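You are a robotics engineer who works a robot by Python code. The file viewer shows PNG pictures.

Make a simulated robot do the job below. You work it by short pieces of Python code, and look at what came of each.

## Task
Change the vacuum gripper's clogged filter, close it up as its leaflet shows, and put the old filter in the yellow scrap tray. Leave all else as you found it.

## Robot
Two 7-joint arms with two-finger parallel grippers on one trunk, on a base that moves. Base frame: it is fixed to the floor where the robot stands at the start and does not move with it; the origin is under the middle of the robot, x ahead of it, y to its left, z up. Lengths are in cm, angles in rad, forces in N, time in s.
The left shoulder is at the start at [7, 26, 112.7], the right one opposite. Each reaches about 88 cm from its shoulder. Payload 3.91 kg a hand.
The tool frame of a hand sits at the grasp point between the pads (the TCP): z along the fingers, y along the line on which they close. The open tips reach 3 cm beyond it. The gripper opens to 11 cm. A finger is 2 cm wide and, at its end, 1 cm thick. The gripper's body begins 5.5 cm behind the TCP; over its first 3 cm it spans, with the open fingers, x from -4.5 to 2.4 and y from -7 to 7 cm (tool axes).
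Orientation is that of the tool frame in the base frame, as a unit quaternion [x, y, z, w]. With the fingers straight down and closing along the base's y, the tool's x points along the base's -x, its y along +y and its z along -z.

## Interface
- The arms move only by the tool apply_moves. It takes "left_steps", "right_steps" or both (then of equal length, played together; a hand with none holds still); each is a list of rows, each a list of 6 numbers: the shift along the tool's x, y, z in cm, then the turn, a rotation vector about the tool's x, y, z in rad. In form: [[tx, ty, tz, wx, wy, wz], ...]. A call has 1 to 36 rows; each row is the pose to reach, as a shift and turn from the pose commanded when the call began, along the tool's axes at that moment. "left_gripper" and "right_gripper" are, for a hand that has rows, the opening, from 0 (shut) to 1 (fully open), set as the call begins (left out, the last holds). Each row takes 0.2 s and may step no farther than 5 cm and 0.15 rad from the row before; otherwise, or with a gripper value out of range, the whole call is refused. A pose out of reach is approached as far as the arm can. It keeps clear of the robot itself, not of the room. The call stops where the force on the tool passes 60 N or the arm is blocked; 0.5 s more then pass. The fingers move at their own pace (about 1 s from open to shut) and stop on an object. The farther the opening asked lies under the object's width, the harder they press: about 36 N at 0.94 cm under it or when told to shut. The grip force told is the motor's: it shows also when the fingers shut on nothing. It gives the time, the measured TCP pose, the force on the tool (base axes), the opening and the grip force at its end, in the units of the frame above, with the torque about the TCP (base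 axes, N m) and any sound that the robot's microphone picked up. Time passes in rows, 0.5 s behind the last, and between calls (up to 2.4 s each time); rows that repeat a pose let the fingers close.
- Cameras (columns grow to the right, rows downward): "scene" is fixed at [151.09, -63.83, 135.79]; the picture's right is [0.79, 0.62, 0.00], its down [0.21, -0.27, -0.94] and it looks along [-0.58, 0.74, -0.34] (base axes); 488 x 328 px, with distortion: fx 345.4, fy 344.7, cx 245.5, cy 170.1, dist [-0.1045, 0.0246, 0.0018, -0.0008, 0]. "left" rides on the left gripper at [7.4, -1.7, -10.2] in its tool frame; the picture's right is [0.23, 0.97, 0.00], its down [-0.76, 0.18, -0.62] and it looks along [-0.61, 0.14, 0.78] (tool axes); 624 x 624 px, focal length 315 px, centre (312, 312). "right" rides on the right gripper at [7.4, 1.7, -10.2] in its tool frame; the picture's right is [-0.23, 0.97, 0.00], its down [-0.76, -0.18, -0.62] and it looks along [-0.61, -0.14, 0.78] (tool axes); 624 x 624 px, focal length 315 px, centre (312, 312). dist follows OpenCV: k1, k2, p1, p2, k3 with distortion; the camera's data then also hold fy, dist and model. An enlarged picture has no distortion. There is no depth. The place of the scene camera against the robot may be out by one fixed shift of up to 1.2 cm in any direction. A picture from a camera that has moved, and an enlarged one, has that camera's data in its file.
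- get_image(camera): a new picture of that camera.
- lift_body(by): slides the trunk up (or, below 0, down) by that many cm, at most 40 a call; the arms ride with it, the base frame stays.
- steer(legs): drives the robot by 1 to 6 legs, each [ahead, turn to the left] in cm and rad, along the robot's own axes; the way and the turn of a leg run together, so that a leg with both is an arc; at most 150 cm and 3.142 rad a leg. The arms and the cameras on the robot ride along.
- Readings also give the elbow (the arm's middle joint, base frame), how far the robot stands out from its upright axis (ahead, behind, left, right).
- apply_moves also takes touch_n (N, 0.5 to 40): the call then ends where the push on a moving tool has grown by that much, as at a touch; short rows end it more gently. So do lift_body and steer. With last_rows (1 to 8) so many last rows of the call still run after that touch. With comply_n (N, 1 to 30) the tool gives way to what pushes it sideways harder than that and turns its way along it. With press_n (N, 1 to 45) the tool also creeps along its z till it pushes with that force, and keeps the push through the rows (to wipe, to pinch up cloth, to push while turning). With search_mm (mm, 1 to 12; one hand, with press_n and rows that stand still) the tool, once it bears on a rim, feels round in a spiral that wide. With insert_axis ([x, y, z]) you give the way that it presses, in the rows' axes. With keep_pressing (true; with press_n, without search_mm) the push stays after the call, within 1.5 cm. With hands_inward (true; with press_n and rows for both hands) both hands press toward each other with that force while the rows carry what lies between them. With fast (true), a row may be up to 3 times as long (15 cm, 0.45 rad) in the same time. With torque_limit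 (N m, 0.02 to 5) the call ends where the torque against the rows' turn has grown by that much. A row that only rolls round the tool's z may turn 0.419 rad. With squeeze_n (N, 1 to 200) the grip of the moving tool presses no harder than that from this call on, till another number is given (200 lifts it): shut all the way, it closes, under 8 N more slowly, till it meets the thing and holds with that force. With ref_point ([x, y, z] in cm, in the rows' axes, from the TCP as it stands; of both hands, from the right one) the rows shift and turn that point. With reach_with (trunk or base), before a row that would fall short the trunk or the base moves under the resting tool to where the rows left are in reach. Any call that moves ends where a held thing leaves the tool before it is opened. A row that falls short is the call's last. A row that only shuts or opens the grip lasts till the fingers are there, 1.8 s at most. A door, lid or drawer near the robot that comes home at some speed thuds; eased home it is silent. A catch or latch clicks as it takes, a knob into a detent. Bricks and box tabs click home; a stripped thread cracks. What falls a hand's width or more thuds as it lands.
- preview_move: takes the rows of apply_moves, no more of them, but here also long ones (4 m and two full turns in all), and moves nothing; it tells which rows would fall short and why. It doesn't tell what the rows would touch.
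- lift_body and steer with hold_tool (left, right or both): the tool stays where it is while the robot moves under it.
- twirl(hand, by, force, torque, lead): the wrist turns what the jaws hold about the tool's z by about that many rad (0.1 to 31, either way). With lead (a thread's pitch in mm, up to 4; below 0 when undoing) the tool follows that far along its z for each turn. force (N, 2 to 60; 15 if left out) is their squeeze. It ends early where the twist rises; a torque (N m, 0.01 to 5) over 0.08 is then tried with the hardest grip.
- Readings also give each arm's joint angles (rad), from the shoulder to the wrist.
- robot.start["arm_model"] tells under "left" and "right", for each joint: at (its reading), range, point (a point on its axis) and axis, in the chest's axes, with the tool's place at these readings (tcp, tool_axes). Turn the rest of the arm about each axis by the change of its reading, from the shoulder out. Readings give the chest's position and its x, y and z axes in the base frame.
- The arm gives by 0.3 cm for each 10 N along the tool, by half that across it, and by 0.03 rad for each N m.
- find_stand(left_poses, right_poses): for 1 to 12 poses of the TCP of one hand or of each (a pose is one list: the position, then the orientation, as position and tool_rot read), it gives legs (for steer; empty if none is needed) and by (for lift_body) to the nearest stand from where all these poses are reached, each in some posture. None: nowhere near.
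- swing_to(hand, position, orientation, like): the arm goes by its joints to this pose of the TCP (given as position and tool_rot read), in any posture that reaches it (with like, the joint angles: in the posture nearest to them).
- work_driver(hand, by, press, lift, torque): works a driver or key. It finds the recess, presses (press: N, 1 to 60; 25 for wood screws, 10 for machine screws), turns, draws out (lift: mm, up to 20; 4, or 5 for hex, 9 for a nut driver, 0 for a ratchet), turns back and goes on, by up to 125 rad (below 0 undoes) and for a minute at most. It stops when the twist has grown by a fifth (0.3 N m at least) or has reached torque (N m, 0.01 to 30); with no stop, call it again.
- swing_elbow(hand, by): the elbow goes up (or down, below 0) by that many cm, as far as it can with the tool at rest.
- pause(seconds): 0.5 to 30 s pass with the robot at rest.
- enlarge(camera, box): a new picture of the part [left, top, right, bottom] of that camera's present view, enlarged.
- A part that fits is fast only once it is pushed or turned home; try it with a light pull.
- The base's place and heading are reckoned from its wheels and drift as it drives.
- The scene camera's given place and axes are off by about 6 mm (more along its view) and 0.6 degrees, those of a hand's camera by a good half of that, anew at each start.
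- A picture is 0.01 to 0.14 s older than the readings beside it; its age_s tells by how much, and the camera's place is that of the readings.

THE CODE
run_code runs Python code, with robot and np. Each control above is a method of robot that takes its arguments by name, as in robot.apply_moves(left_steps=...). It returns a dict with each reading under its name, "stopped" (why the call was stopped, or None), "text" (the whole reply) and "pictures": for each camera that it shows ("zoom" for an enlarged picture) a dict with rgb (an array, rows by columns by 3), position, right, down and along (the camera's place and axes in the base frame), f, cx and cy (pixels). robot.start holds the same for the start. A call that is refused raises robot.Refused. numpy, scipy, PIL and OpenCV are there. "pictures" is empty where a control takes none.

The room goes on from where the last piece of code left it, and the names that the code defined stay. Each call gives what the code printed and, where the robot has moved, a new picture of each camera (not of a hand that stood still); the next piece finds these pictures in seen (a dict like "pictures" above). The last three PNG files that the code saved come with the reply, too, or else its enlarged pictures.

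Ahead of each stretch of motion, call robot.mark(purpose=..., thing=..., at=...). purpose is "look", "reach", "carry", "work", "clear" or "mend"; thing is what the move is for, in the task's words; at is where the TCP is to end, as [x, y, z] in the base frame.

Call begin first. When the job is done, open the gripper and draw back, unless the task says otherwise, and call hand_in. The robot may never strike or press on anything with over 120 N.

Request:
begin()

```text
The code runs in /workdir/runs/start0.
clock: 0.0
left_position: [56.18, 29.35, 115.48]
left_tool_rot: [0.0, 1.0, 0.0, 0.001]
left_ft_force: [-0.7, 0.4, -0.4]
left_ft_torque: [-0.04, 0.0, -0.01]
left_finger_gap: 11.02
left_grasp_force: 0.2
left_joint angles: [2.433, 0.353, -2.32, 1.33, -1.459, 0.852, 2.281]
left_elbow: [32.23, 36.96, 139.11]
right_position: [42.31, -17.24, 112.96]
right_tool_rot: [0.001, 1.0, 0.0, 0.0]
right_ft_force: [0.0, -0.2, -0.6]
right_ft_torque: [0.0, 0.01, 0.0]
right_finger_gap: 10.97
right_grasp_force: 0.0
right_joint angles: [2.84, 0.19, -2.559, 2.054, -0.504, 0.866, -3.011]
right_elbow: [20.55, -31.55, 148.2]
trunk travel left (down, up): [-63.7, 30.3]
robot x, y, heading: [0.24, -0.45, 0.007]
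stands out: [61.5, 28.4, 45.3, 38.5]
chest position: [0.06, -0.06, 112.73]
chest axes: [[1.0, 0.0, -0.0002], [0.0, 1.0, 0.0], [0.0002, 0.0, 1.0]]
at 0 s; pictures: scene, right, left
```

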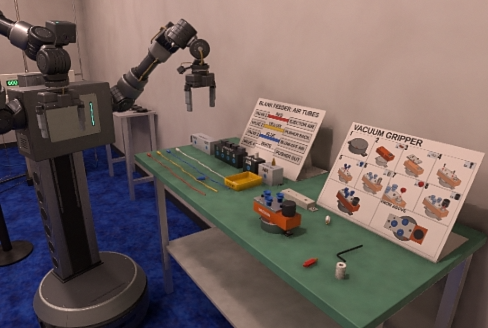

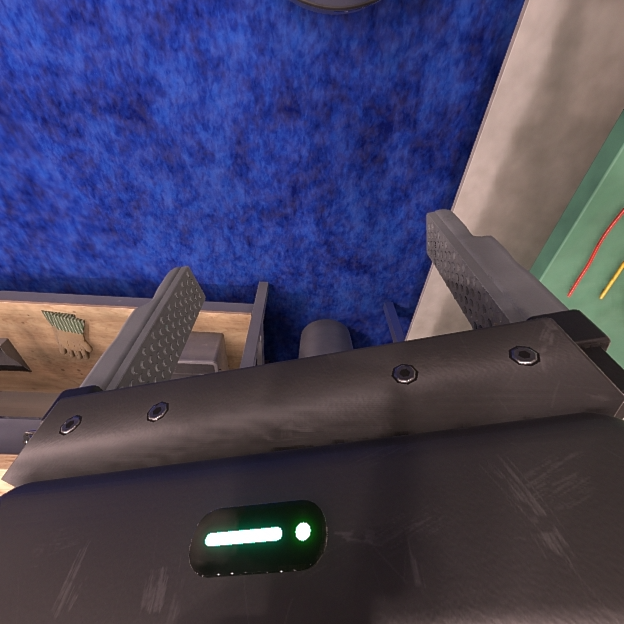

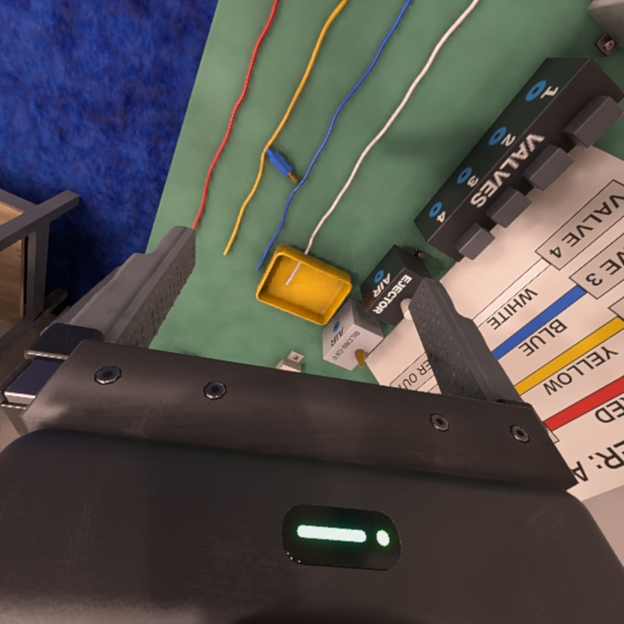

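```python
from PIL import Image
import numpy as np
print(robot.start.keys())
def zoom(cam, box, name):
    r = robot.enlarge(camera=cam, box=box)
    p = r['pictures']['zoom']
    Image.fromarray(p['rgb']).save(name)
    print(name, p['rgb'].shape, {k:v for k,v in p.items() if k!='rgb'})
    return p
z1 = zoom('scene',[315,115,488,265],'a.png')
z2 = zoom('scene',[240,170,375,290],'b.png')
print(robot.start['arm_model'])
```

```text
dict_keys(['stopped', 'text', 'clock', 'left_position', 'left_tool_rot', 'left_ft_force', 'left_ft_torque', 'left_finger_gap', 'left_grasp_force', 'left_joint angles', 'left_elbow', 'right_position', 'right_tool_rot', 'right_ft_force', 'right_ft_torque', 'right_finger_gap', 'right_grasp_force', 'right_joint angles', 'right_elbow', 'trunk travel left (down, up)', 'robot x, y, heading', 'stands out', 'chest position', 'chest axes', 'pictures', 'arm_model'])
a.png (327, 488, 3) {'position': array([151.09, -63.83, 135.79]), 'right': array([0.785 , 0.6195, 0.    ]), 'down': array([ 0.2136, -0.2706, -0.9387]), 'along': array([-0.5815,  0.7369, -0.3447]), 'f': 710.6, 'cx': -78.7, 'cy': 120.9, 'age_s': 0.025}
b.png (327, 488, 3) {'position': array([151.09, -63.83, 135.79]), 'right': array([0.785 , 0.6195, 0.    ]), 'down': array([ 0.2136, -0.2706, -0.9387]), 'along': array([-0.5815,  0.7369, -0.3447]), 'f': 916.8, 'cx': 74.6, 'cy': 0.4, 'age_s': 0.025}
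{'left': {'at': [2.43369, 0.35273, -2.31902, 1.32994, -1.45997, 0.85102, 2.28167], 'range': [[-1.15192, 2.96706], [-0.40143, 2.56563], [-2.56563, 2.56563], [0.03491, 2.51327], [-1.46608, 1.46608], [-2.00713, 2.00713], [-3.00197, 3.00197]], 'point': [[6.98, 18.77, 0.01], [6.98, 26.01, 0.01], [13.91, 29.93, 8.1], [32.18, 36.95, 26.22], [52.25, 24.91, 26.86], [56.06, 29.33, 21.75], [56.06, 29.33, 16.25]], 'axis': [[0.0, -1.0, 0.0], [-0.7598, 0.0, 0.6502], [-0.6101, -0.3454, -0.7131], [0.404, 0.6385, -0.655], [-0.43, -0.4995, -0.7521], [-0.7577, 0.6526, -0.0002], [-0.0002, 0.0, 1.0]], 'slides': [False, False, False, False, False, False, False], 'tcp': [56.06, 29.33, 2.75], 'tool_axes': [[-1.0, 0.0001, -0.0002], [0.0001, 1.0, 0.0], [0.0002, 0.0, -1.0]]}, 'right': {'at': [2.84, 0.18954, -2.55813, 2.05373, -0.50492, 0.86481, -3.00999], 'range': [[-1.15192, 2.96706], [-0.40143, 2.56563], [-2.56563, 2.56563], [0.03491, 2.51327], [-1.46608, 1.46608], [-2.00713, 2.00713], [-3.00197, 3.00197]], 'point': [[6.98, -18.78, 0.01], [6.98, -26.02, 0.01], [10.29, -28.16, 10.65], [20.58, -31.47, 35.03], [36.44, -18.06, 24.23], [42.3, -17.29, 19.21], [42.3, -17.29, 13.71]], 'axis': [[0.0, -1.0, 0.0], [0.9549, 0.0, -0.2968], [0.2915, -0.1884, 0.9378], [-0.4794, 0.8196, 0.3137], [0.6426, 0.0844, 0.7615], [-0.1304, 0.9915, 0.0001], [0.0008, 0.0002, -1.0]], 'slides': [False, False, False, False, False, False, False], 'tcp': [42.31, -17.28, 0.21], 'tool_axes': [[-1.0, 0.0009, -0.0008], [0.0009, 1.0, 0.0002], [0.0008, 0.0002, -1.0]]}}
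at 0 s; pictures: a.png, b.png
```

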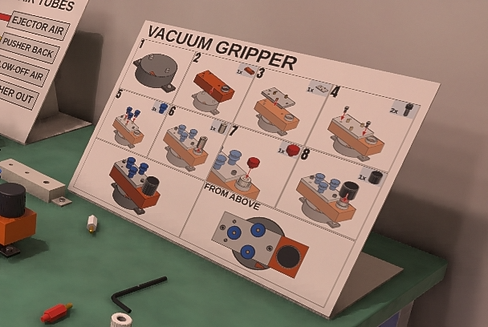

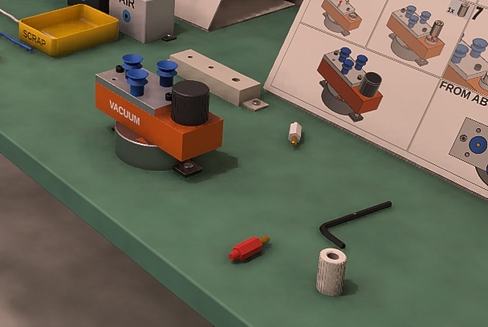

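```python
def zoom(cam, box, name, up=2):
    r = robot.enlarge(camera=cam, box=box)
    p = r['pictures']['zoom']
    im = Image.fromarray(p['rgb'])
    if up!=1: im = im.resize((int(im.width*up), int(im.height*up)), Image.BICUBIC)
    im.save(name)
    print(name, p['rgb'].shape, {k:v for k,v in p.items() if k in('f','cx','cy')})
    return p
z1 = zoom('scene',[355,160,430,210],'a.png')
z2 = zoom('scene',[400,175,475,225],'b.png')
z3 = zoom('scene',[375,130,475,197],'c.png')
```

```text
a.png (327, 488, 3) {'f': 2114.4, 'cx': -678.3, 'cy': 70.5}
b.png (327, 488, 3) {'f': 2026.9, 'cx': -927.2, 'cy': -19.0}
c.png (327, 488, 3) {'f': 1536.5, 'cx': -585.2, 'cy': 196.3}
at 0 s; pictures: a.png, b.png, c.png
```

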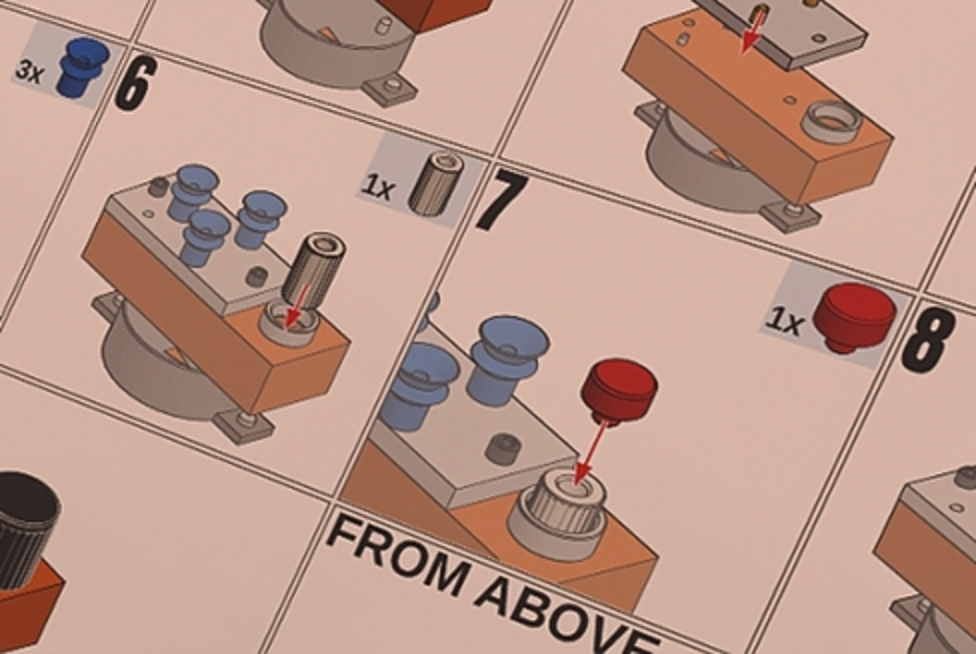

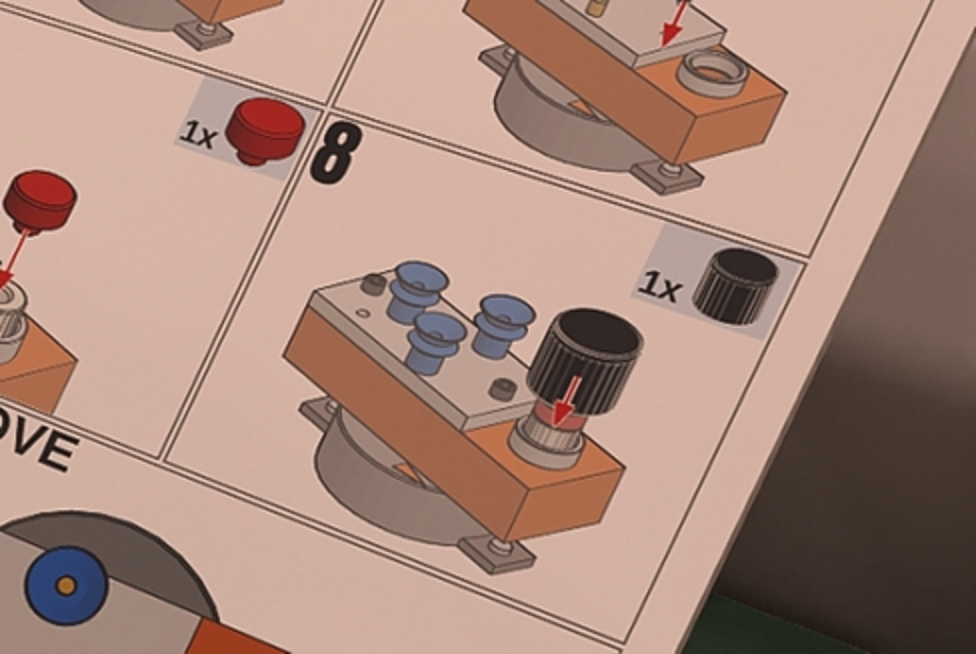

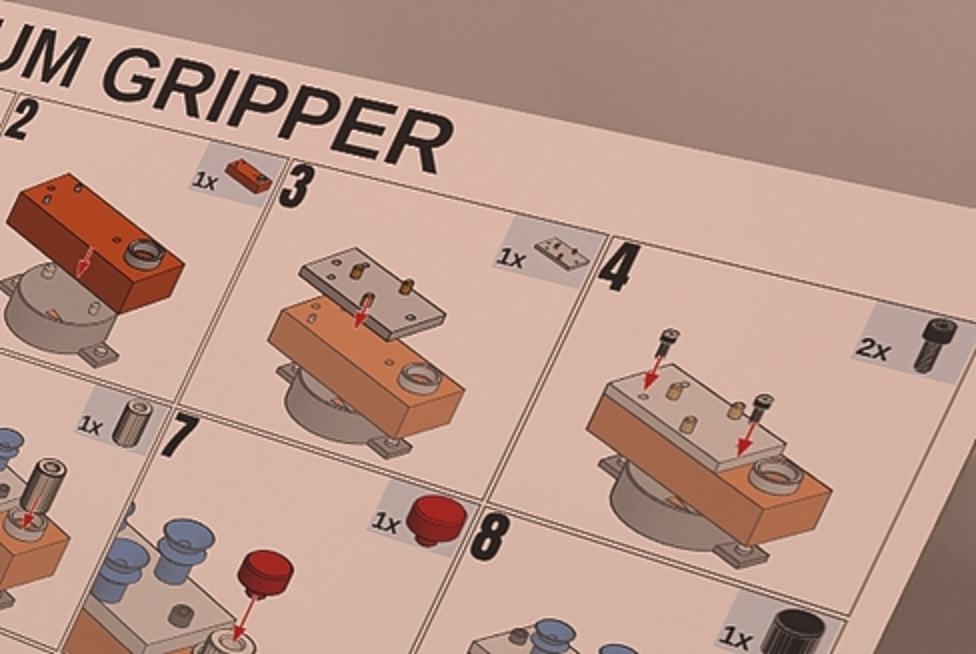

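```python
z1 = zoom('scene',[245,188,320,238],'a.png')
z2 = zoom('scene',[295,237,370,287],'b.png')
z3 = zoom('scene',[215,150,290,200],'c.png')
```

```text
a.png (327, 488, 3) {'f': 2225.7, 'cx': 3.4, 'cy': -115.1}
b.png (327, 488, 3) {'f': 2152.7, 'cx': -309.4, 'cy': -420.2}
c.png (327, 488, 3) {'f': 2241.8, 'cx': 198.1, 'cy': 131.9}
at 0 s; pictures: a.png, b.png, c.png
```

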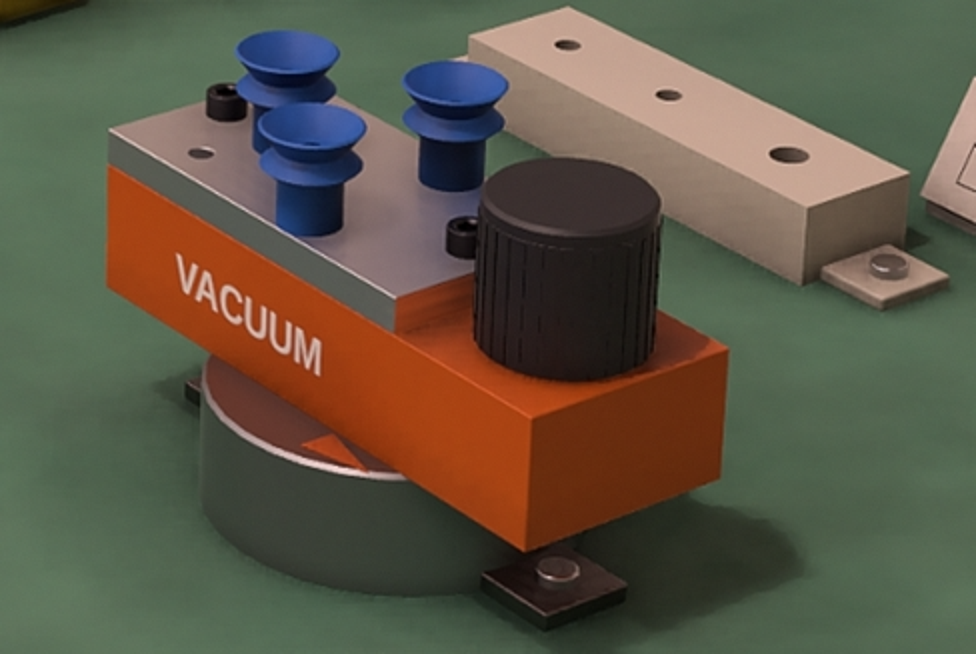

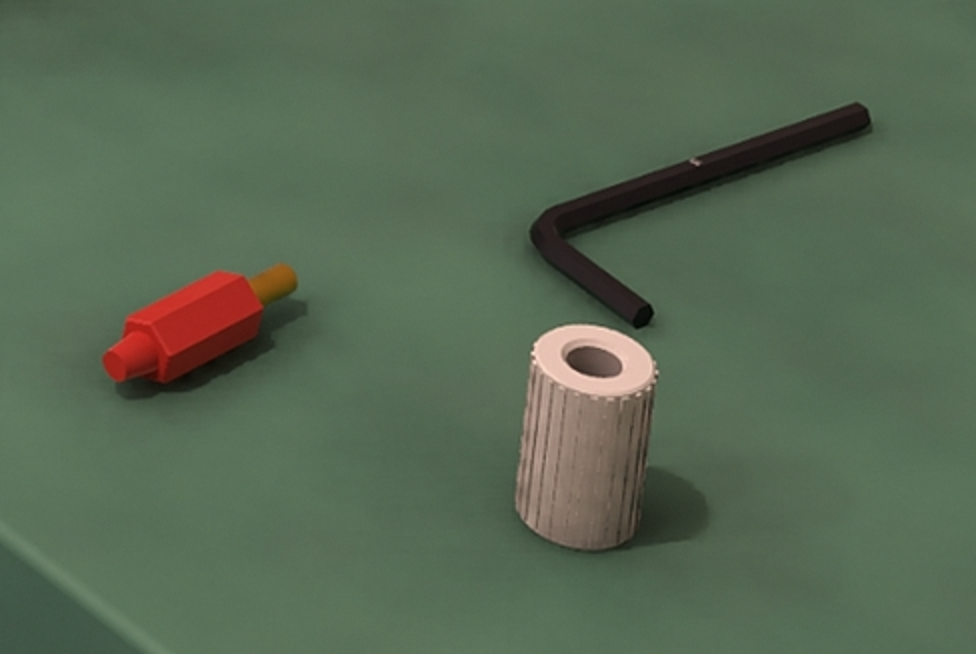

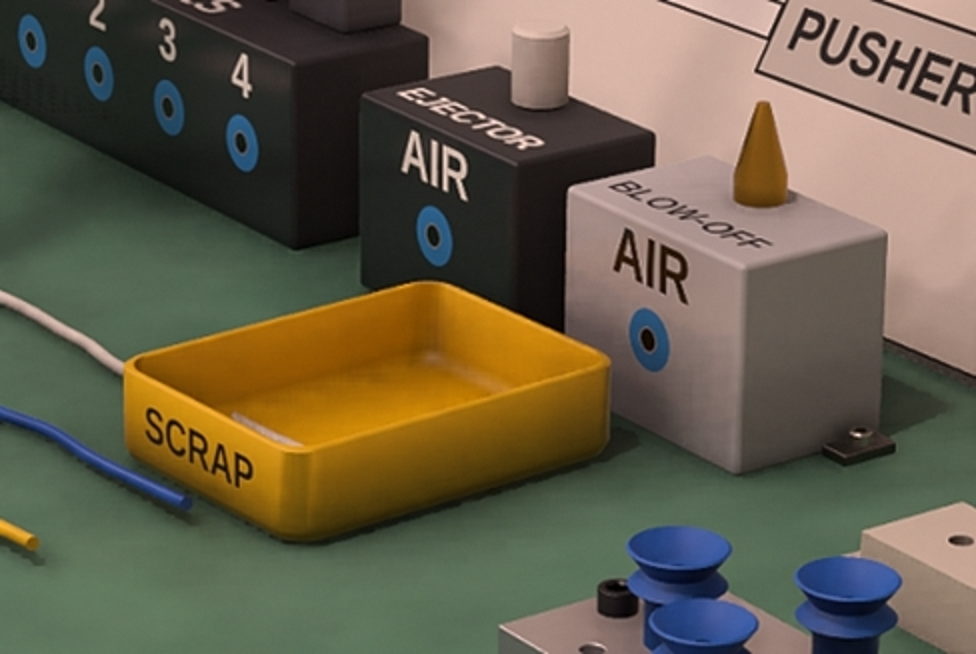

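```python
z4 = zoom('scene',[315,175,455,265],'a.png')
z5 = zoom('scene',[325,120,425,190],'b.png')
im=robot.get_image(camera='scene')['pictures']['scene']
Image.fromarray(im['rgb']).resize((1464,984),Image.BICUBIC).save('c.png')
print({k:v for k,v in im.items() if k!='rgb'})
```

```text
a.png (327, 488, 3) {'f': 1126.3, 'cx': -227.9, 'cy': -6.2}
b.png (327, 488, 3) {'f': 1562.7, 'cx': -356.5, 'cy': 235.2}
{'position': array([151.09, -63.83, 135.79]), 'right': array([0.785 , 0.6195, 0.    ]), 'down': array([ 0.2136, -0.2706, -0.9387]), 'along': array([-0.5815,  0.7369, -0.3447]), 'f': 345.4, 'cx': 245.5, 'cy': 170.1, 'fy': 344.7, 'dist': array([-0.1045,  0.0246,  0.0018, -0.0008,  0.    ]), 'model': 'radial', 'age_s': 0.025}
at 0 s; pictures: a.png, b.png, c.png
```

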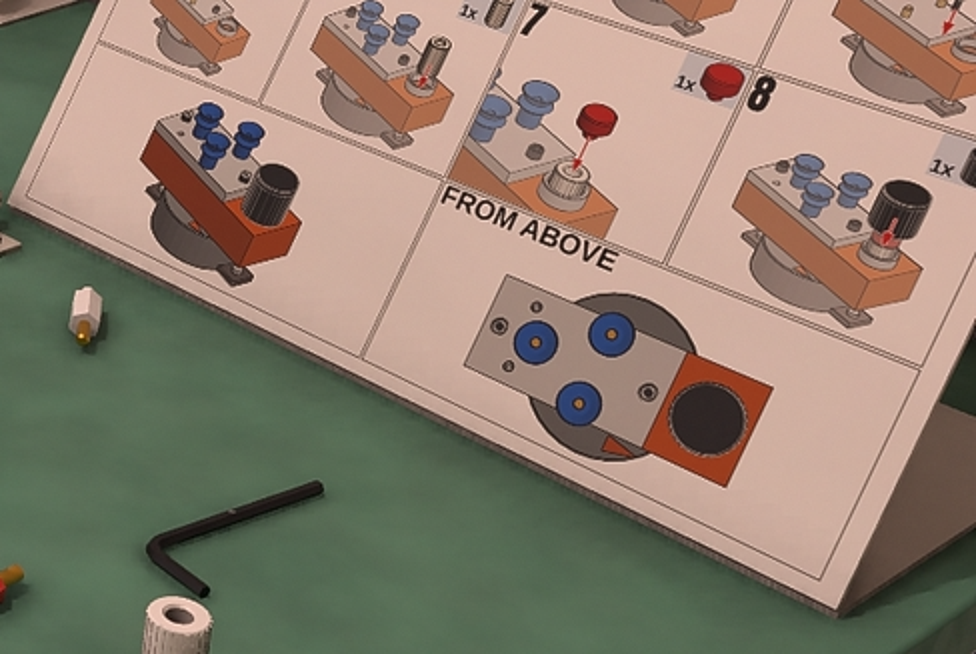

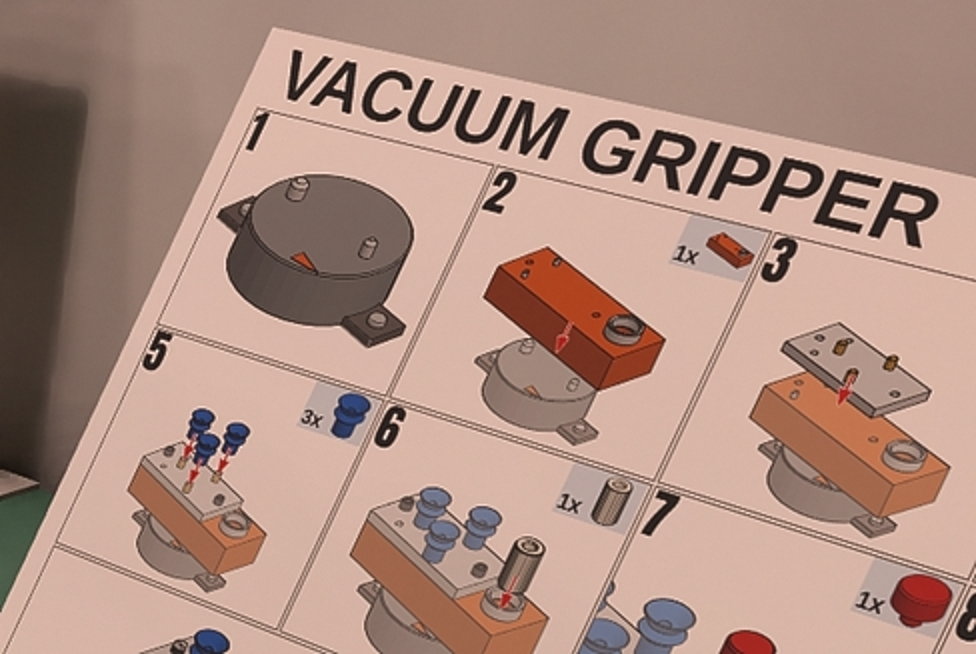

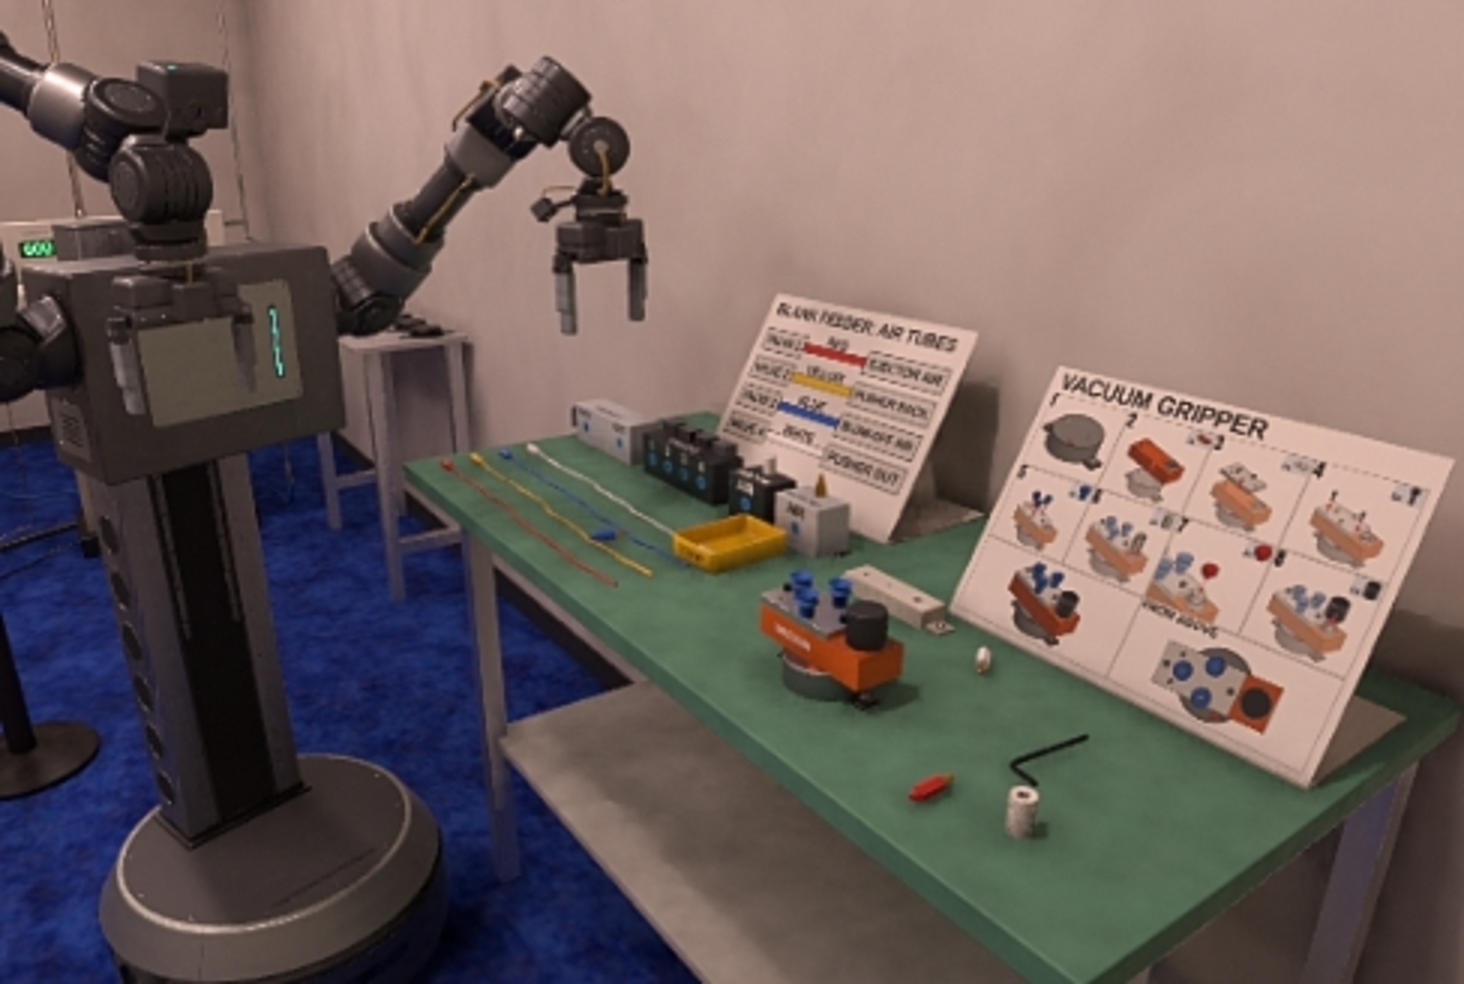

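```python
import cv2
from scipy.spatial.transform import Rotation as Rot
def ray(p,u,v,up=1):
    if up!=1:
        u=(u+0.5)/up-0.5; v=(v+0.5)/up-0.5
    if 'dist' in p and p.get('dist') is not None:
        K=np.array([[p['f'],0,p['cx']],[0,p.get('fy',p['f']),p['cy']],[0,0,1]])
        x,y=cv2.undistortPoints(np.array([[[u,v]]],float),K,np.array(p['dist'],float))[0,0]
    else:
        x=(u-p['cx'])/p['f']; y=(v-p['cy'])/p['f']
    d=np.array(p['along'])+x*np.array(p['right'])+y*np.array(p['down'])
    return np.array(p['position'],float), d/np.linalg.norm(d)
def onz(p,u,v,z,up=1):
    o,d=ray(p,u,v,up); t=(z-o[2])/d[2]; return o+t*d
def tri(rays):
    A=np.zeros((3,3)); b=np.zeros(3)
    for o,d in rays:
        M=np.eye(3)-np.outer(d,d); A+=M; b+=M@o
    X=np.linalg.solve(A,b)
    res=[np.linalg.norm(np.cross(X-o,d)) for o,d in rays]
    return X,np.round(res,2)
def proj(p,X,up=1):
    X=np.array(X,float)-np.array(p['position'])
    x=X@np.array(p['right']);y=X@np.array(p['down']);z=X@np.array(p['along'])
    x=x/z;y=y/z
    if 'dist' in p and p.get('dist') is not None:
        k1,k2,p1,p2,k3=p['dist']; r2=x*x+y*y; g=1+k1*r2+k2*r2*r2
        x,y=x*g+2*p1*x*y+p2*(r2+2*x*x), y*g+p1*(r2+2*y*y)+2*p2*x*y
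    u=p['cx']+p['f']*x; v=p['cy']+p.get('fy',p['f'])*y
    return np.stack([(u+0.5)*up-0.5,(v+0.5)*up-0.5],-1)
np.set_printoptions(precision=3,suppress=True)
zl=zoom('left',[240,220,440,420],'a.png',1.5)
print(zl['position'],zl['along'])
zs=z3
```

```text
a.png (624, 624, 3) {'f': 983.9, 'cx': 224.6, 'cy': 287.0}
[ 48.61  27.61 125.5 ] [ 0.606  0.141 -0.783]
at 0 s; pictures: a.png
```

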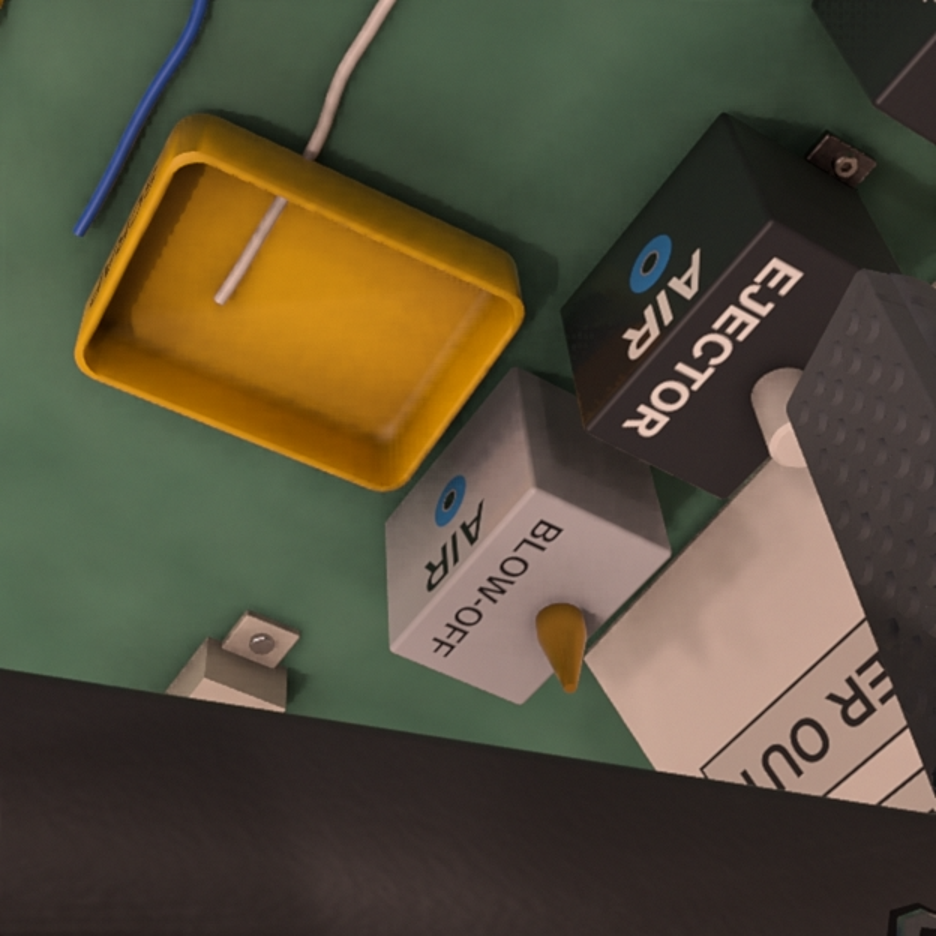

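```python
pairs={'port_blow':((450,501),(649,340)),'port_ej':((651,264),(434,235)),'tip':((571,690),(763,102)),'blue_end':((80,234),(189,503)),'topcorner':((391,650),(745,266)),'botcorner':((386,522),(739,473)),'topc2':((533,490),(568,189))}
for k,(a,b) in pairs.items():
    print(k,*tri([ray(zl,*a,1.5),ray(z3,*b,2)]))
```

```text
port_blow [79.851 38.747 87.699] [0.13 0.13]
port_ej [69.308 41.946 87.791] [0.18 0.18]
tip [81.039 42.634 94.377] [0.08 0.08]
blue_end [73.666 25.03  85.395] [0.21 0.21]
topcorner [83.85  37.652 91.229] [0.06 0.06]
botcorner [83.872 37.64  84.777] [0.07 0.07]
topc2 [75.873 40.024 91.264] [0.14 0.14]
at 0 s; pictures: none, as the robot has not moved
```

```python
ZT=85.0
sc=im
for k,(u,v) in {'tbl_fl':(404,464),'tbl_fr':(1082,975),'tbl_br':(1462,703),'tbl_bl':(710,411),'leaf_l':(951,610),'leaf_r':(1309,787),'white':(983,664),'red':(930,792),'filter_base':(1020,828),'key_corner':(1013,768),'key_end':(1087,739),'block_r':(938,628),'leaf2_r':(888,541)}.items():
    print(k,onz(sc,u,v,ZT,3))
print('filter base',onz(z2,578,518,ZT,2))
for z in (88,88.5,89,89.5,90): print(z,'filter top',onz(z2,594,358,z,2))
print('foot',onz(z1,556,575,ZT+0.4,2))
print('base centre', onz(z1,385,510,ZT,2))
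for z in (90,91,92,93,94): print(z,'cap bottom',onz(z1,564,335,z,2),'body top corners',onz(z1,530,417,z,2),onz(z1,728,348,z,2),onz(z1,108,165,z,2))
for z in (94,95,96,97,98): print(z,'cap top',onz(z1,571,196,z,2))
for k,(u,v) in {'a':(126,362),'b':(295,453),'c':(610,358),'d':(430,280)}.items(): print('tray',k,onz(z3,u,v,88,2))
for k,(u,v) in {'a':(178,150),'b':(78,365),'c':(392,490),'d':(524,308)}.items(): print('trayL',k,onz(zl,u,v,88,1.5))
```

```text
tbl_fl [ 8.273 28.6   85.   ]
tbl_fr [137.172 -10.031  85.   ]
tbl_br [154.953  46.138  85.   ]
tbl_bl [26.253 85.774 85.   ]
leaf_l [104.543  34.237  85.   ]
leaf_r [145.038  21.707  85.   ]
white [113.104  24.753  85.   ]
red [119.413   1.897  85.   ]
filter_base [127.38    1.938  85.   ]
key_corner [123.429   9.289  85.   ]
key_end [126.876  17.581  85.   ]
block_r [105.537  29.255  85.   ]
leaf2_r [88.089 48.128 85.   ]
filter base [127.627   1.46   85.   ]
88 filter top [127.345   2.115  88.   ]
88.5 filter top [127.594   1.425  88.5  ]
89 filter top [127.842   0.735  89.   ]
89.5 filter top [128.091   0.045  89.5  ]
90 filter top [128.339  -0.645  90.   ]
foot [107.388  11.045  85.4  ]
base centre [102.459  11.692  85.   ]
90 cap bottom [106.046  13.185  90.   ] body top corners [107.469   9.492  90.   ] [109.21   14.895  90.   ] [92.795 13.952 90.   ]
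91 cap bottom [107.029  11.503  91.   ] body top corners [108.421   7.891  91.   ] [110.125  13.176  91.   ] [94.068 12.254 91.   ]
92 cap bottom [108.013   9.822  92.   ] body top corners [109.374   6.29   92.   ] [111.04   11.457  92.   ] [95.341 10.555 92.   ]
93 cap bottom [108.997   8.14   93.   ] body top corners [110.327   4.688  93.   ] [111.954   9.738  93.   ] [96.614  8.856 93.   ]
94 cap bottom [109.981   6.458  94.   ] body top corners [111.279   3.087  94.   ] [112.869   8.018  94.   ] [97.887  7.158 94.   ]
94 cap top [106.684  12.106  94.   ]
95 cap top [107.747  10.289  95.   ]
96 cap top [108.809   8.472  96.   ]
97 cap top [109.872   6.655  97.   ]
98 cap top [110.935   4.838  98.   ]
tray a [69.392 26.946 88.   ]
tray b [77.663 24.666 88.   ]
tray c [80.295 35.958 88.   ]
tray d [72.134 37.872 88.   ]
trayL a [68.832 27.69  88.   ]
trayL b [76.949 25.853 88.   ]
trayL c [79.704 36.735 88.   ]
trayL d [71.703 38.814 88.   ]
at 0 s; pictures: none, as the robot has not moved
```

```python
pr=robot.get_image(camera='right')['pictures']['right']
pl=robot.get_image(camera='left')['pictures']['left']
zr=zoom('right',[0,150,312,462],'a.png',1.5)
zr2=zoom('right',[200,200,460,460],'b.png',1.5)
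zl2=zoom('left',[0,150,220,370],'c.png',1.5)
```

```text
a.png (624, 624, 3) {'f': 630.7, 'cx': 624.0, 'cy': 324.0}
b.png (624, 624, 3) {'f': 756.9, 'cx': 268.8, 'cy': 268.8}
c.png (624, 624, 3) {'f': 894.5, 'cx': 884.9, 'cy': 459.5}
at 0 s; pictures: a.png, b.png, c.png
```

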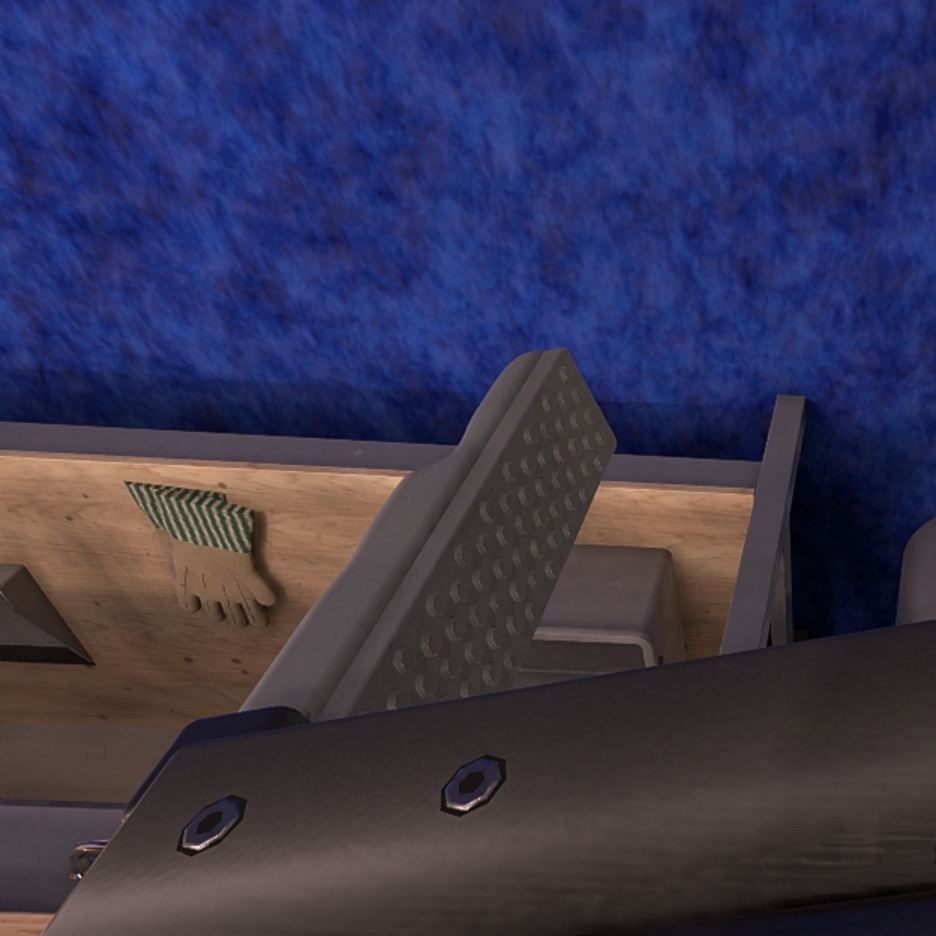

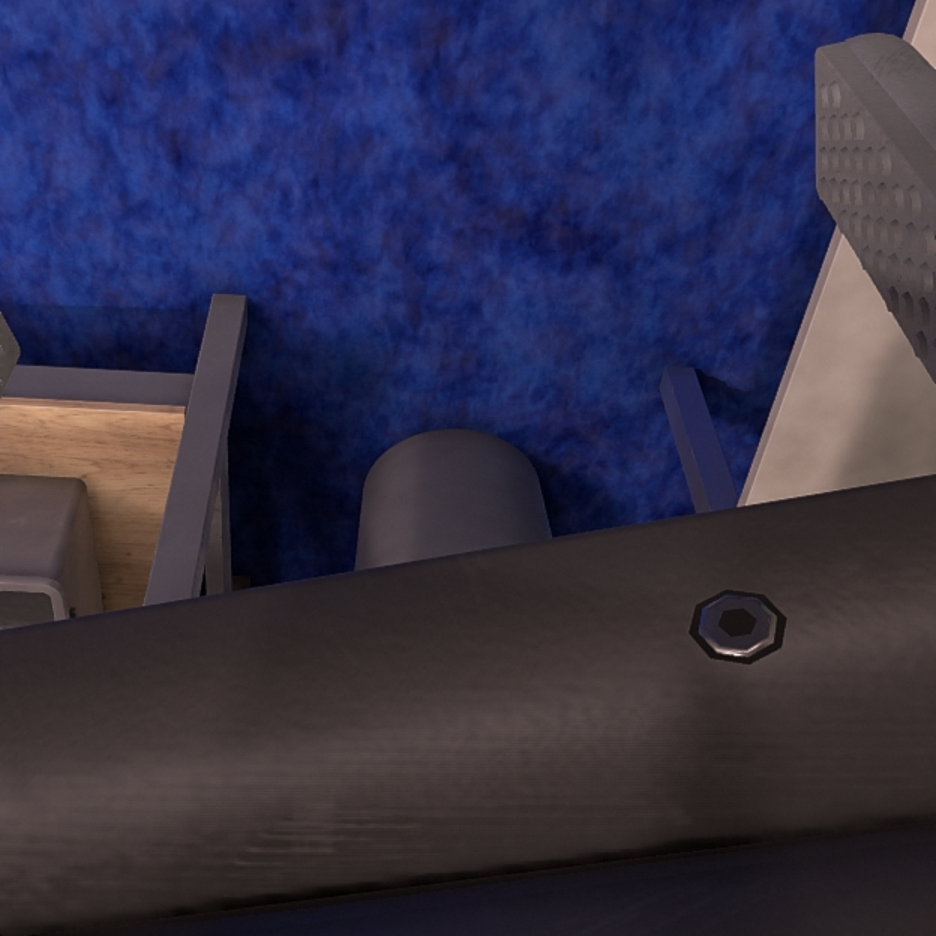

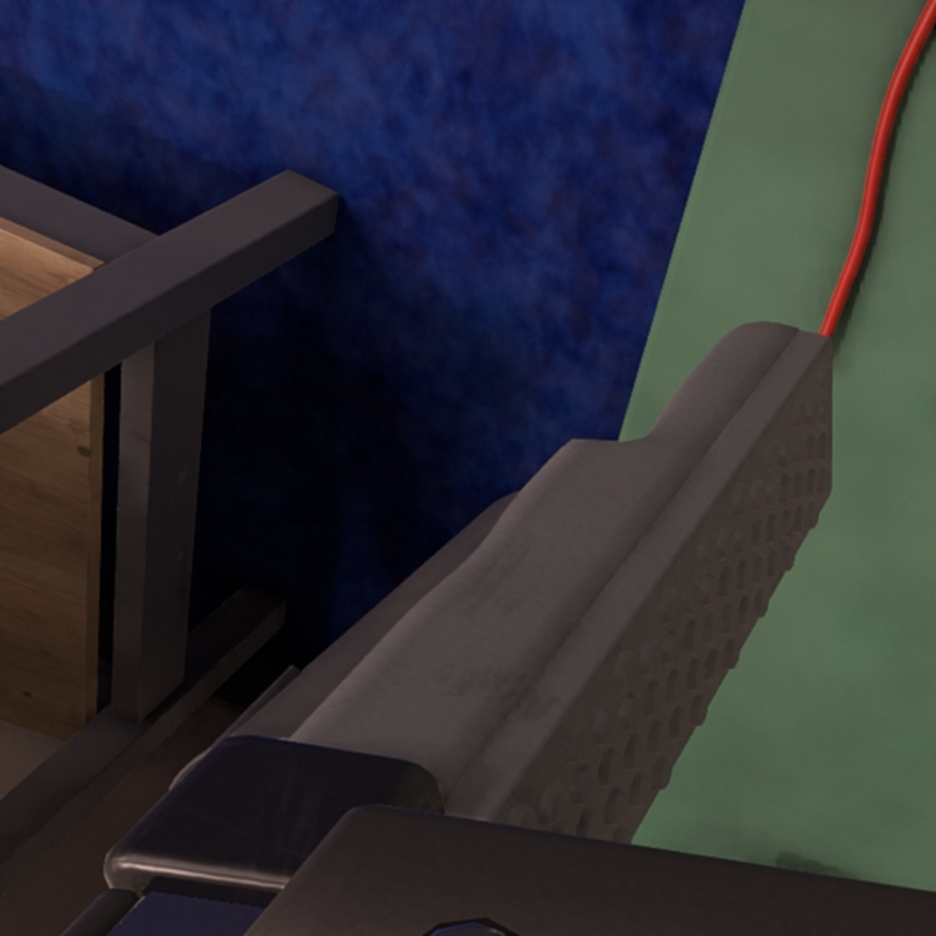

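```python
print('bench2 leg',onz(zr2,246,297,0,1.5),onz(zr2,214,295,0,1.5),onz(zl2,338,197,0,1.5),onz(zl2,292,170,0,1.5))
print('bin',onz(zr2,452,430,0,1.5))
print('table leg',onz(zr2,668,367,0,1.5))
print('shelf corner',tri([ray(zr2,184,410,1.5),ray(zl2,96,268,1.5)]))
for z in (15,20,25): print(z,'shelf edge',onz(zr,0,452,z,1.5),onz(zr,753,490,z,1.5))
O=np.array([8.27,28.6]); ang=np.arctan2(-38.63,128.9); eu=np.array([np.cos(ang),np.sin(ang)]); ev=np.array([-eu[1],eu[0]])
print(ang,eu,ev)
def uv(P): P=np.array(P)[:2]-O; return np.array([P@eu,P@ev])
def xy(u,v): return O+u*eu+v*ev
print(uv(onz(zr2,246,297,0,1.5)),uv(onz(zr2,452,430,0,1.5)),uv(onz(zr,0,452,20,1.5)),uv([0,0]))
print('table edge in hand cams', uv(onz(pl,218,0,ZT)),uv(onz(pl,148,250,ZT)),uv(onz(pr,622,135,ZT)))
print('lower shelf', [uv(onz(pr,526,0,z)) for z in (20,30,40,50,60)])
print('base edge', onz(pr,340,12,10),onz(pr,340,12,20))
```

```text
bench2 leg [108.914 -53.625   0.   ] [107.675 -57.544  -0.   ] [110.063 -52.257   0.   ] [108.391 -55.82    0.   ]
bin [136.966 -32.28    0.   ]
table leg [132.786  -1.561  -0.   ]
shelf corner (array([110.518, -59.526,  20.018]), array([0.26, 0.26]))
15 shelf edge [  82.45 -163.1    15.  ] [113.553 -61.469  15.   ]
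20 shelf edge [  80.253 -156.275   20.   ] [109.917 -59.343  20.   ]
25 shelf edge [  78.056 -149.451   25.   ] [106.282 -57.218  25.   ]
-0.29117207468543405 [ 0.958 -0.287] [0.287 0.958]
[120.013 -49.872] [140.756 -21.372] [ 122.027 -156.429] [  0.288 -29.77 ]
table edge in hand cams [39.434  0.911] [68.739  0.843] [42.445 -1.07 ]
lower shelf [array([24.206, 14.833]), array([25.562, 10.042]), array([26.919,  5.25 ]), array([28.275,  0.458]), array([29.632, -4.334])]
base edge [27.083 -6.016 10.   ] [27.776 -6.854 20.   ]
at 0 s; pictures: none, as the robot has not moved
```

```python
AM=robot.start['arm_model']
def fk(side,q,full=False):
    m=AM[side]; R=np.eye(3); t=np.zeros(3); pts=[]; axs=[]
    for i in range(7):
        a=np.array(m['axis'][i]); a=a/np.linalg.norm(a); p=np.array(m['point'][i])
        pts.append(R@p+t); axs.append(R@a)
        Ri=Rot.from_rotvec(a*(q[i]-m['at'][i])).as_matrix()
        t=t+R@(p-Ri@p); R=R@Ri
    P=R@np.array(m['tcp'])+t; Rt=R@np.array(m['tool_axes']).T
    return (P,Rt,np.array(pts),np.array(axs)) if full else (P,Rt)
def Rdown(yaw):
    # yaw=0: start orientation (tool x = -X, y=+Y)
    return Rot.from_euler('z',yaw).as_matrix()@np.diag([-1.,1,-1])
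def ik(side,P,R,q0,it=60):
    q=np.array(q0,float); rg=np.array(AM[side]['range']); mid=rg.mean(1); half=(rg[:,1]-rg[:,0])/2
    for k in range(it):
        p,r,pts,axs=fk(side,q,True)
        e=np.r_[(P-p)/30,Rot.from_matrix(R@r.T).as_rotvec()]
        J=np.vstack([np.cross(axs,p-pts).T/30,axs.T])
        Ji=J.T@np.linalg.inv(J@J.T+1e-3*np.eye(6))
        s=(q-mid)/half
        dq=Ji@e+(np.eye(7)-Ji@J)@(-0.15*s**7/half)*(k<it-8)
        n=np.abs(dq).max()
        if n>0.25: dq*=0.25/n
        q=np.clip(q+dq,rg[:,0],rg[:,1])
    p,r=fk(side,q)
    err=np.linalg.norm(P-p)+30*np.linalg.norm(Rot.from_matrix(R@r.T).as_rotvec())
    return q,err,np.min(np.minimum(q-rg[:,0],rg[:,1]-q))
for side,sg in(('right',-1),('left',1)):
  for dz in (-25,-15,-5):
    print(side,'dz',dz)
    for x in (30,40,50,60):
        row=[]
        for y in (45,30,15,0,-15,-25):
            q=np.array(AM[side]['at']); P0=np.array(AM[side]['tcp']); P1=np.array([x,sg*y,dz])
            for s in (0.33,0.66,1):
                q,e,m=ik(side,P0+(P1-P0)*s,Rdown(-sg*0.0),q,25)
            row.append('%5.1f/%4.2f/%5.2f'%(e,m,q[6]))
        print(x,row)
```

```text
right dz -25
30 [' 20.8/0.00/-3.00', ' 11.8/0.00/-2.97', '  5.9/0.00/-2.47', '  0.0/0.21/-2.33', '  5.9/0.00/-2.45', ' 23.4/0.00/-2.58']
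40 [' 25.7/0.00/-3.00', '  7.6/0.00/-3.00', '  0.0/0.15/-2.85', '  0.0/0.30/-2.67', '  3.2/0.00/-2.73', ' 23.8/0.00/-2.82']
50 [' 34.7/0.00/-3.00', ' 15.8/0.00/-3.00', '  2.0/0.00/-3.00', '  0.0/0.06/-2.95', '  7.9/0.00/-2.98', ' 30.3/0.00/-2.83']
60 [' 44.2/0.00/-3.00', ' 25.3/0.00/-3.00', ' 11.2/0.00/-3.00', '  2.0/0.00/-3.00', ' 18.0/0.00/-3.00', ' 30.8/0.00/-2.38']
right dz -15
30 [' 22.1/0.00/-3.00', ' 12.4/0.00/-2.95', '  6.6/0.00/-2.47', '  0.0/0.24/-2.32', '  1.6/0.00/-2.38', ' 19.6/0.00/-2.47']
40 [' 25.4/0.00/-3.00', '  7.3/0.00/-3.00', '  0.0/0.16/-2.85', '  0.0/0.34/-2.66', '  1.0/0.00/-2.67', ' 21.5/0.00/-2.69']
50 [' 34.4/0.00/-3.00', ' 15.2/0.00/-3.00', '  1.8/0.00/-3.00', '  0.0/0.07/-2.93', '  6.9/0.00/-2.89', ' 27.7/0.00/-2.68']
60 [' 43.0/0.00/-3.00', ' 24.6/0.00/-3.00', ' 10.5/0.00/-3.00', '  0.8/0.00/-3.00', ' 15.8/0.00/-2.89', ' 29.0/0.00/-2.39']
right dz -5
30 [' 24.7/0.00/-3.00', '  4.6/0.00/-3.00', '  0.0/0.02/-2.53', '  0.0/0.33/-2.38', '  0.0/0.06/-2.41', ' 15.6/0.00/-2.41']
40 [' 29.2/0.00/-3.00', '  9.7/0.00/-3.00', '  0.0/0.08/-2.92', '  0.0/0.28/-2.72', '  0.0/0.01/-2.67', ' 19.7/0.00/-2.54']
50 [' 36.5/0.00/-3.00', ' 16.9/0.00/-3.00', '  2.4/0.00/-3.00', '  0.0/0.04/-2.96', '  7.2/0.00/-2.79', ' 26.0/0.00/-2.46']
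60 [' 42.5/0.00/-3.00', ' 26.0/0.00/-3.00', ' 12.1/0.00/-3.00', '  2.6/0.00/-3.00', ' 15.7/0.00/-2.62', ' 26.9/0.00/-2.38']
left dz -25
30 ['  0.0/0.02/ 2.60', ' 12.5/0.00/ 3.00', ' 24.2/0.00/ 3.00', ' 28.4/0.00/ 3.00', ' 22.4/0.00/ 3.00', ' 22.3/0.00/ 3.00']
40 ['  0.0/0.17/ 2.47', '  0.8/0.00/ 3.00', ' 12.6/0.00/ 3.00', ' 16.3/0.00/ 3.00', ' 13.5/0.00/ 3.00', ' 20.5/0.00/ 3.00']
50 ['  0.0/0.25/ 2.31', '  0.0/0.24/ 2.76', '  1.5/0.00/ 3.00', '  2.8/0.00/ 3.00', '  5.7/0.00/ 3.00', ' 30.4/0.00/ 3.00']
60 ['  0.0/0.28/ 2.11', '  0.0/0.31/ 2.49', '  0.0/0.26/ 2.74', '  0.0/0.21/ 2.79', ' 19.2/0.00/ 3.00', ' 32.1/0.00/ 3.00']
left dz -15
30 ['  3.2/0.00/ 2.61', ' 12.7/0.00/ 3.00', ' 25.3/0.00/ 3.00', ' 28.7/0.00/ 3.00', ' 24.6/0.00/ 3.00', ' 24.8/0.00/ 3.00']
40 ['  0.0/0.08/ 2.47', '  1.1/0.00/ 3.00', ' 12.9/0.00/ 3.00', ' 16.8/0.00/ 3.00', ' 14.5/0.00/ 3.00', ' 20.3/0.00/ 3.00']
50 ['  0.0/0.16/ 2.30', '  0.0/0.24/ 2.76', '  1.6/0.00/ 3.00', '  3.1/0.00/ 3.00', '  5.9/0.00/ 3.00', ' 28.9/0.00/ 3.00']
60 ['  0.0/0.17/ 2.07', '  0.0/0.25/ 2.48', '  0.0/0.27/ 2.73', '  0.0/0.21/ 2.79', ' 18.1/0.00/ 3.00', ' 32.9/0.00/ 3.00']
left dz -5
30 ['  8.0/0.00/ 2.51', '  7.9/0.00/ 3.00', ' 21.6/0.00/ 3.00', ' 25.7/0.00/ 3.00', ' 25.0/0.00/ 3.00', ' 24.4/0.00/ 3.00']
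40 ['  0.0/0.03/ 2.37', '  0.0/0.05/ 2.95', ' 10.1/0.00/ 3.00', ' 15.1/0.00/ 3.00', ' 11.1/0.00/ 3.00', ' 23.0/0.00/ 3.00']
50 ['  0.0/0.06/ 2.20', '  0.0/0.21/ 2.67', '  0.0/0.01/ 2.99', '  1.1/0.00/ 3.00', '  9.1/0.00/ 3.00', ' 29.6/0.00/ 3.00']
60 ['  0.0/0.00/ 1.91', '  0.0/0.18/ 2.37', '  0.0/0.23/ 2.63', '  0.0/0.12/ 2.71', ' 18.7/0.00/ 3.00', ' 37.6/0.00/ 3.00']
at 0 s; pictures: none, as the robot has not moved
```

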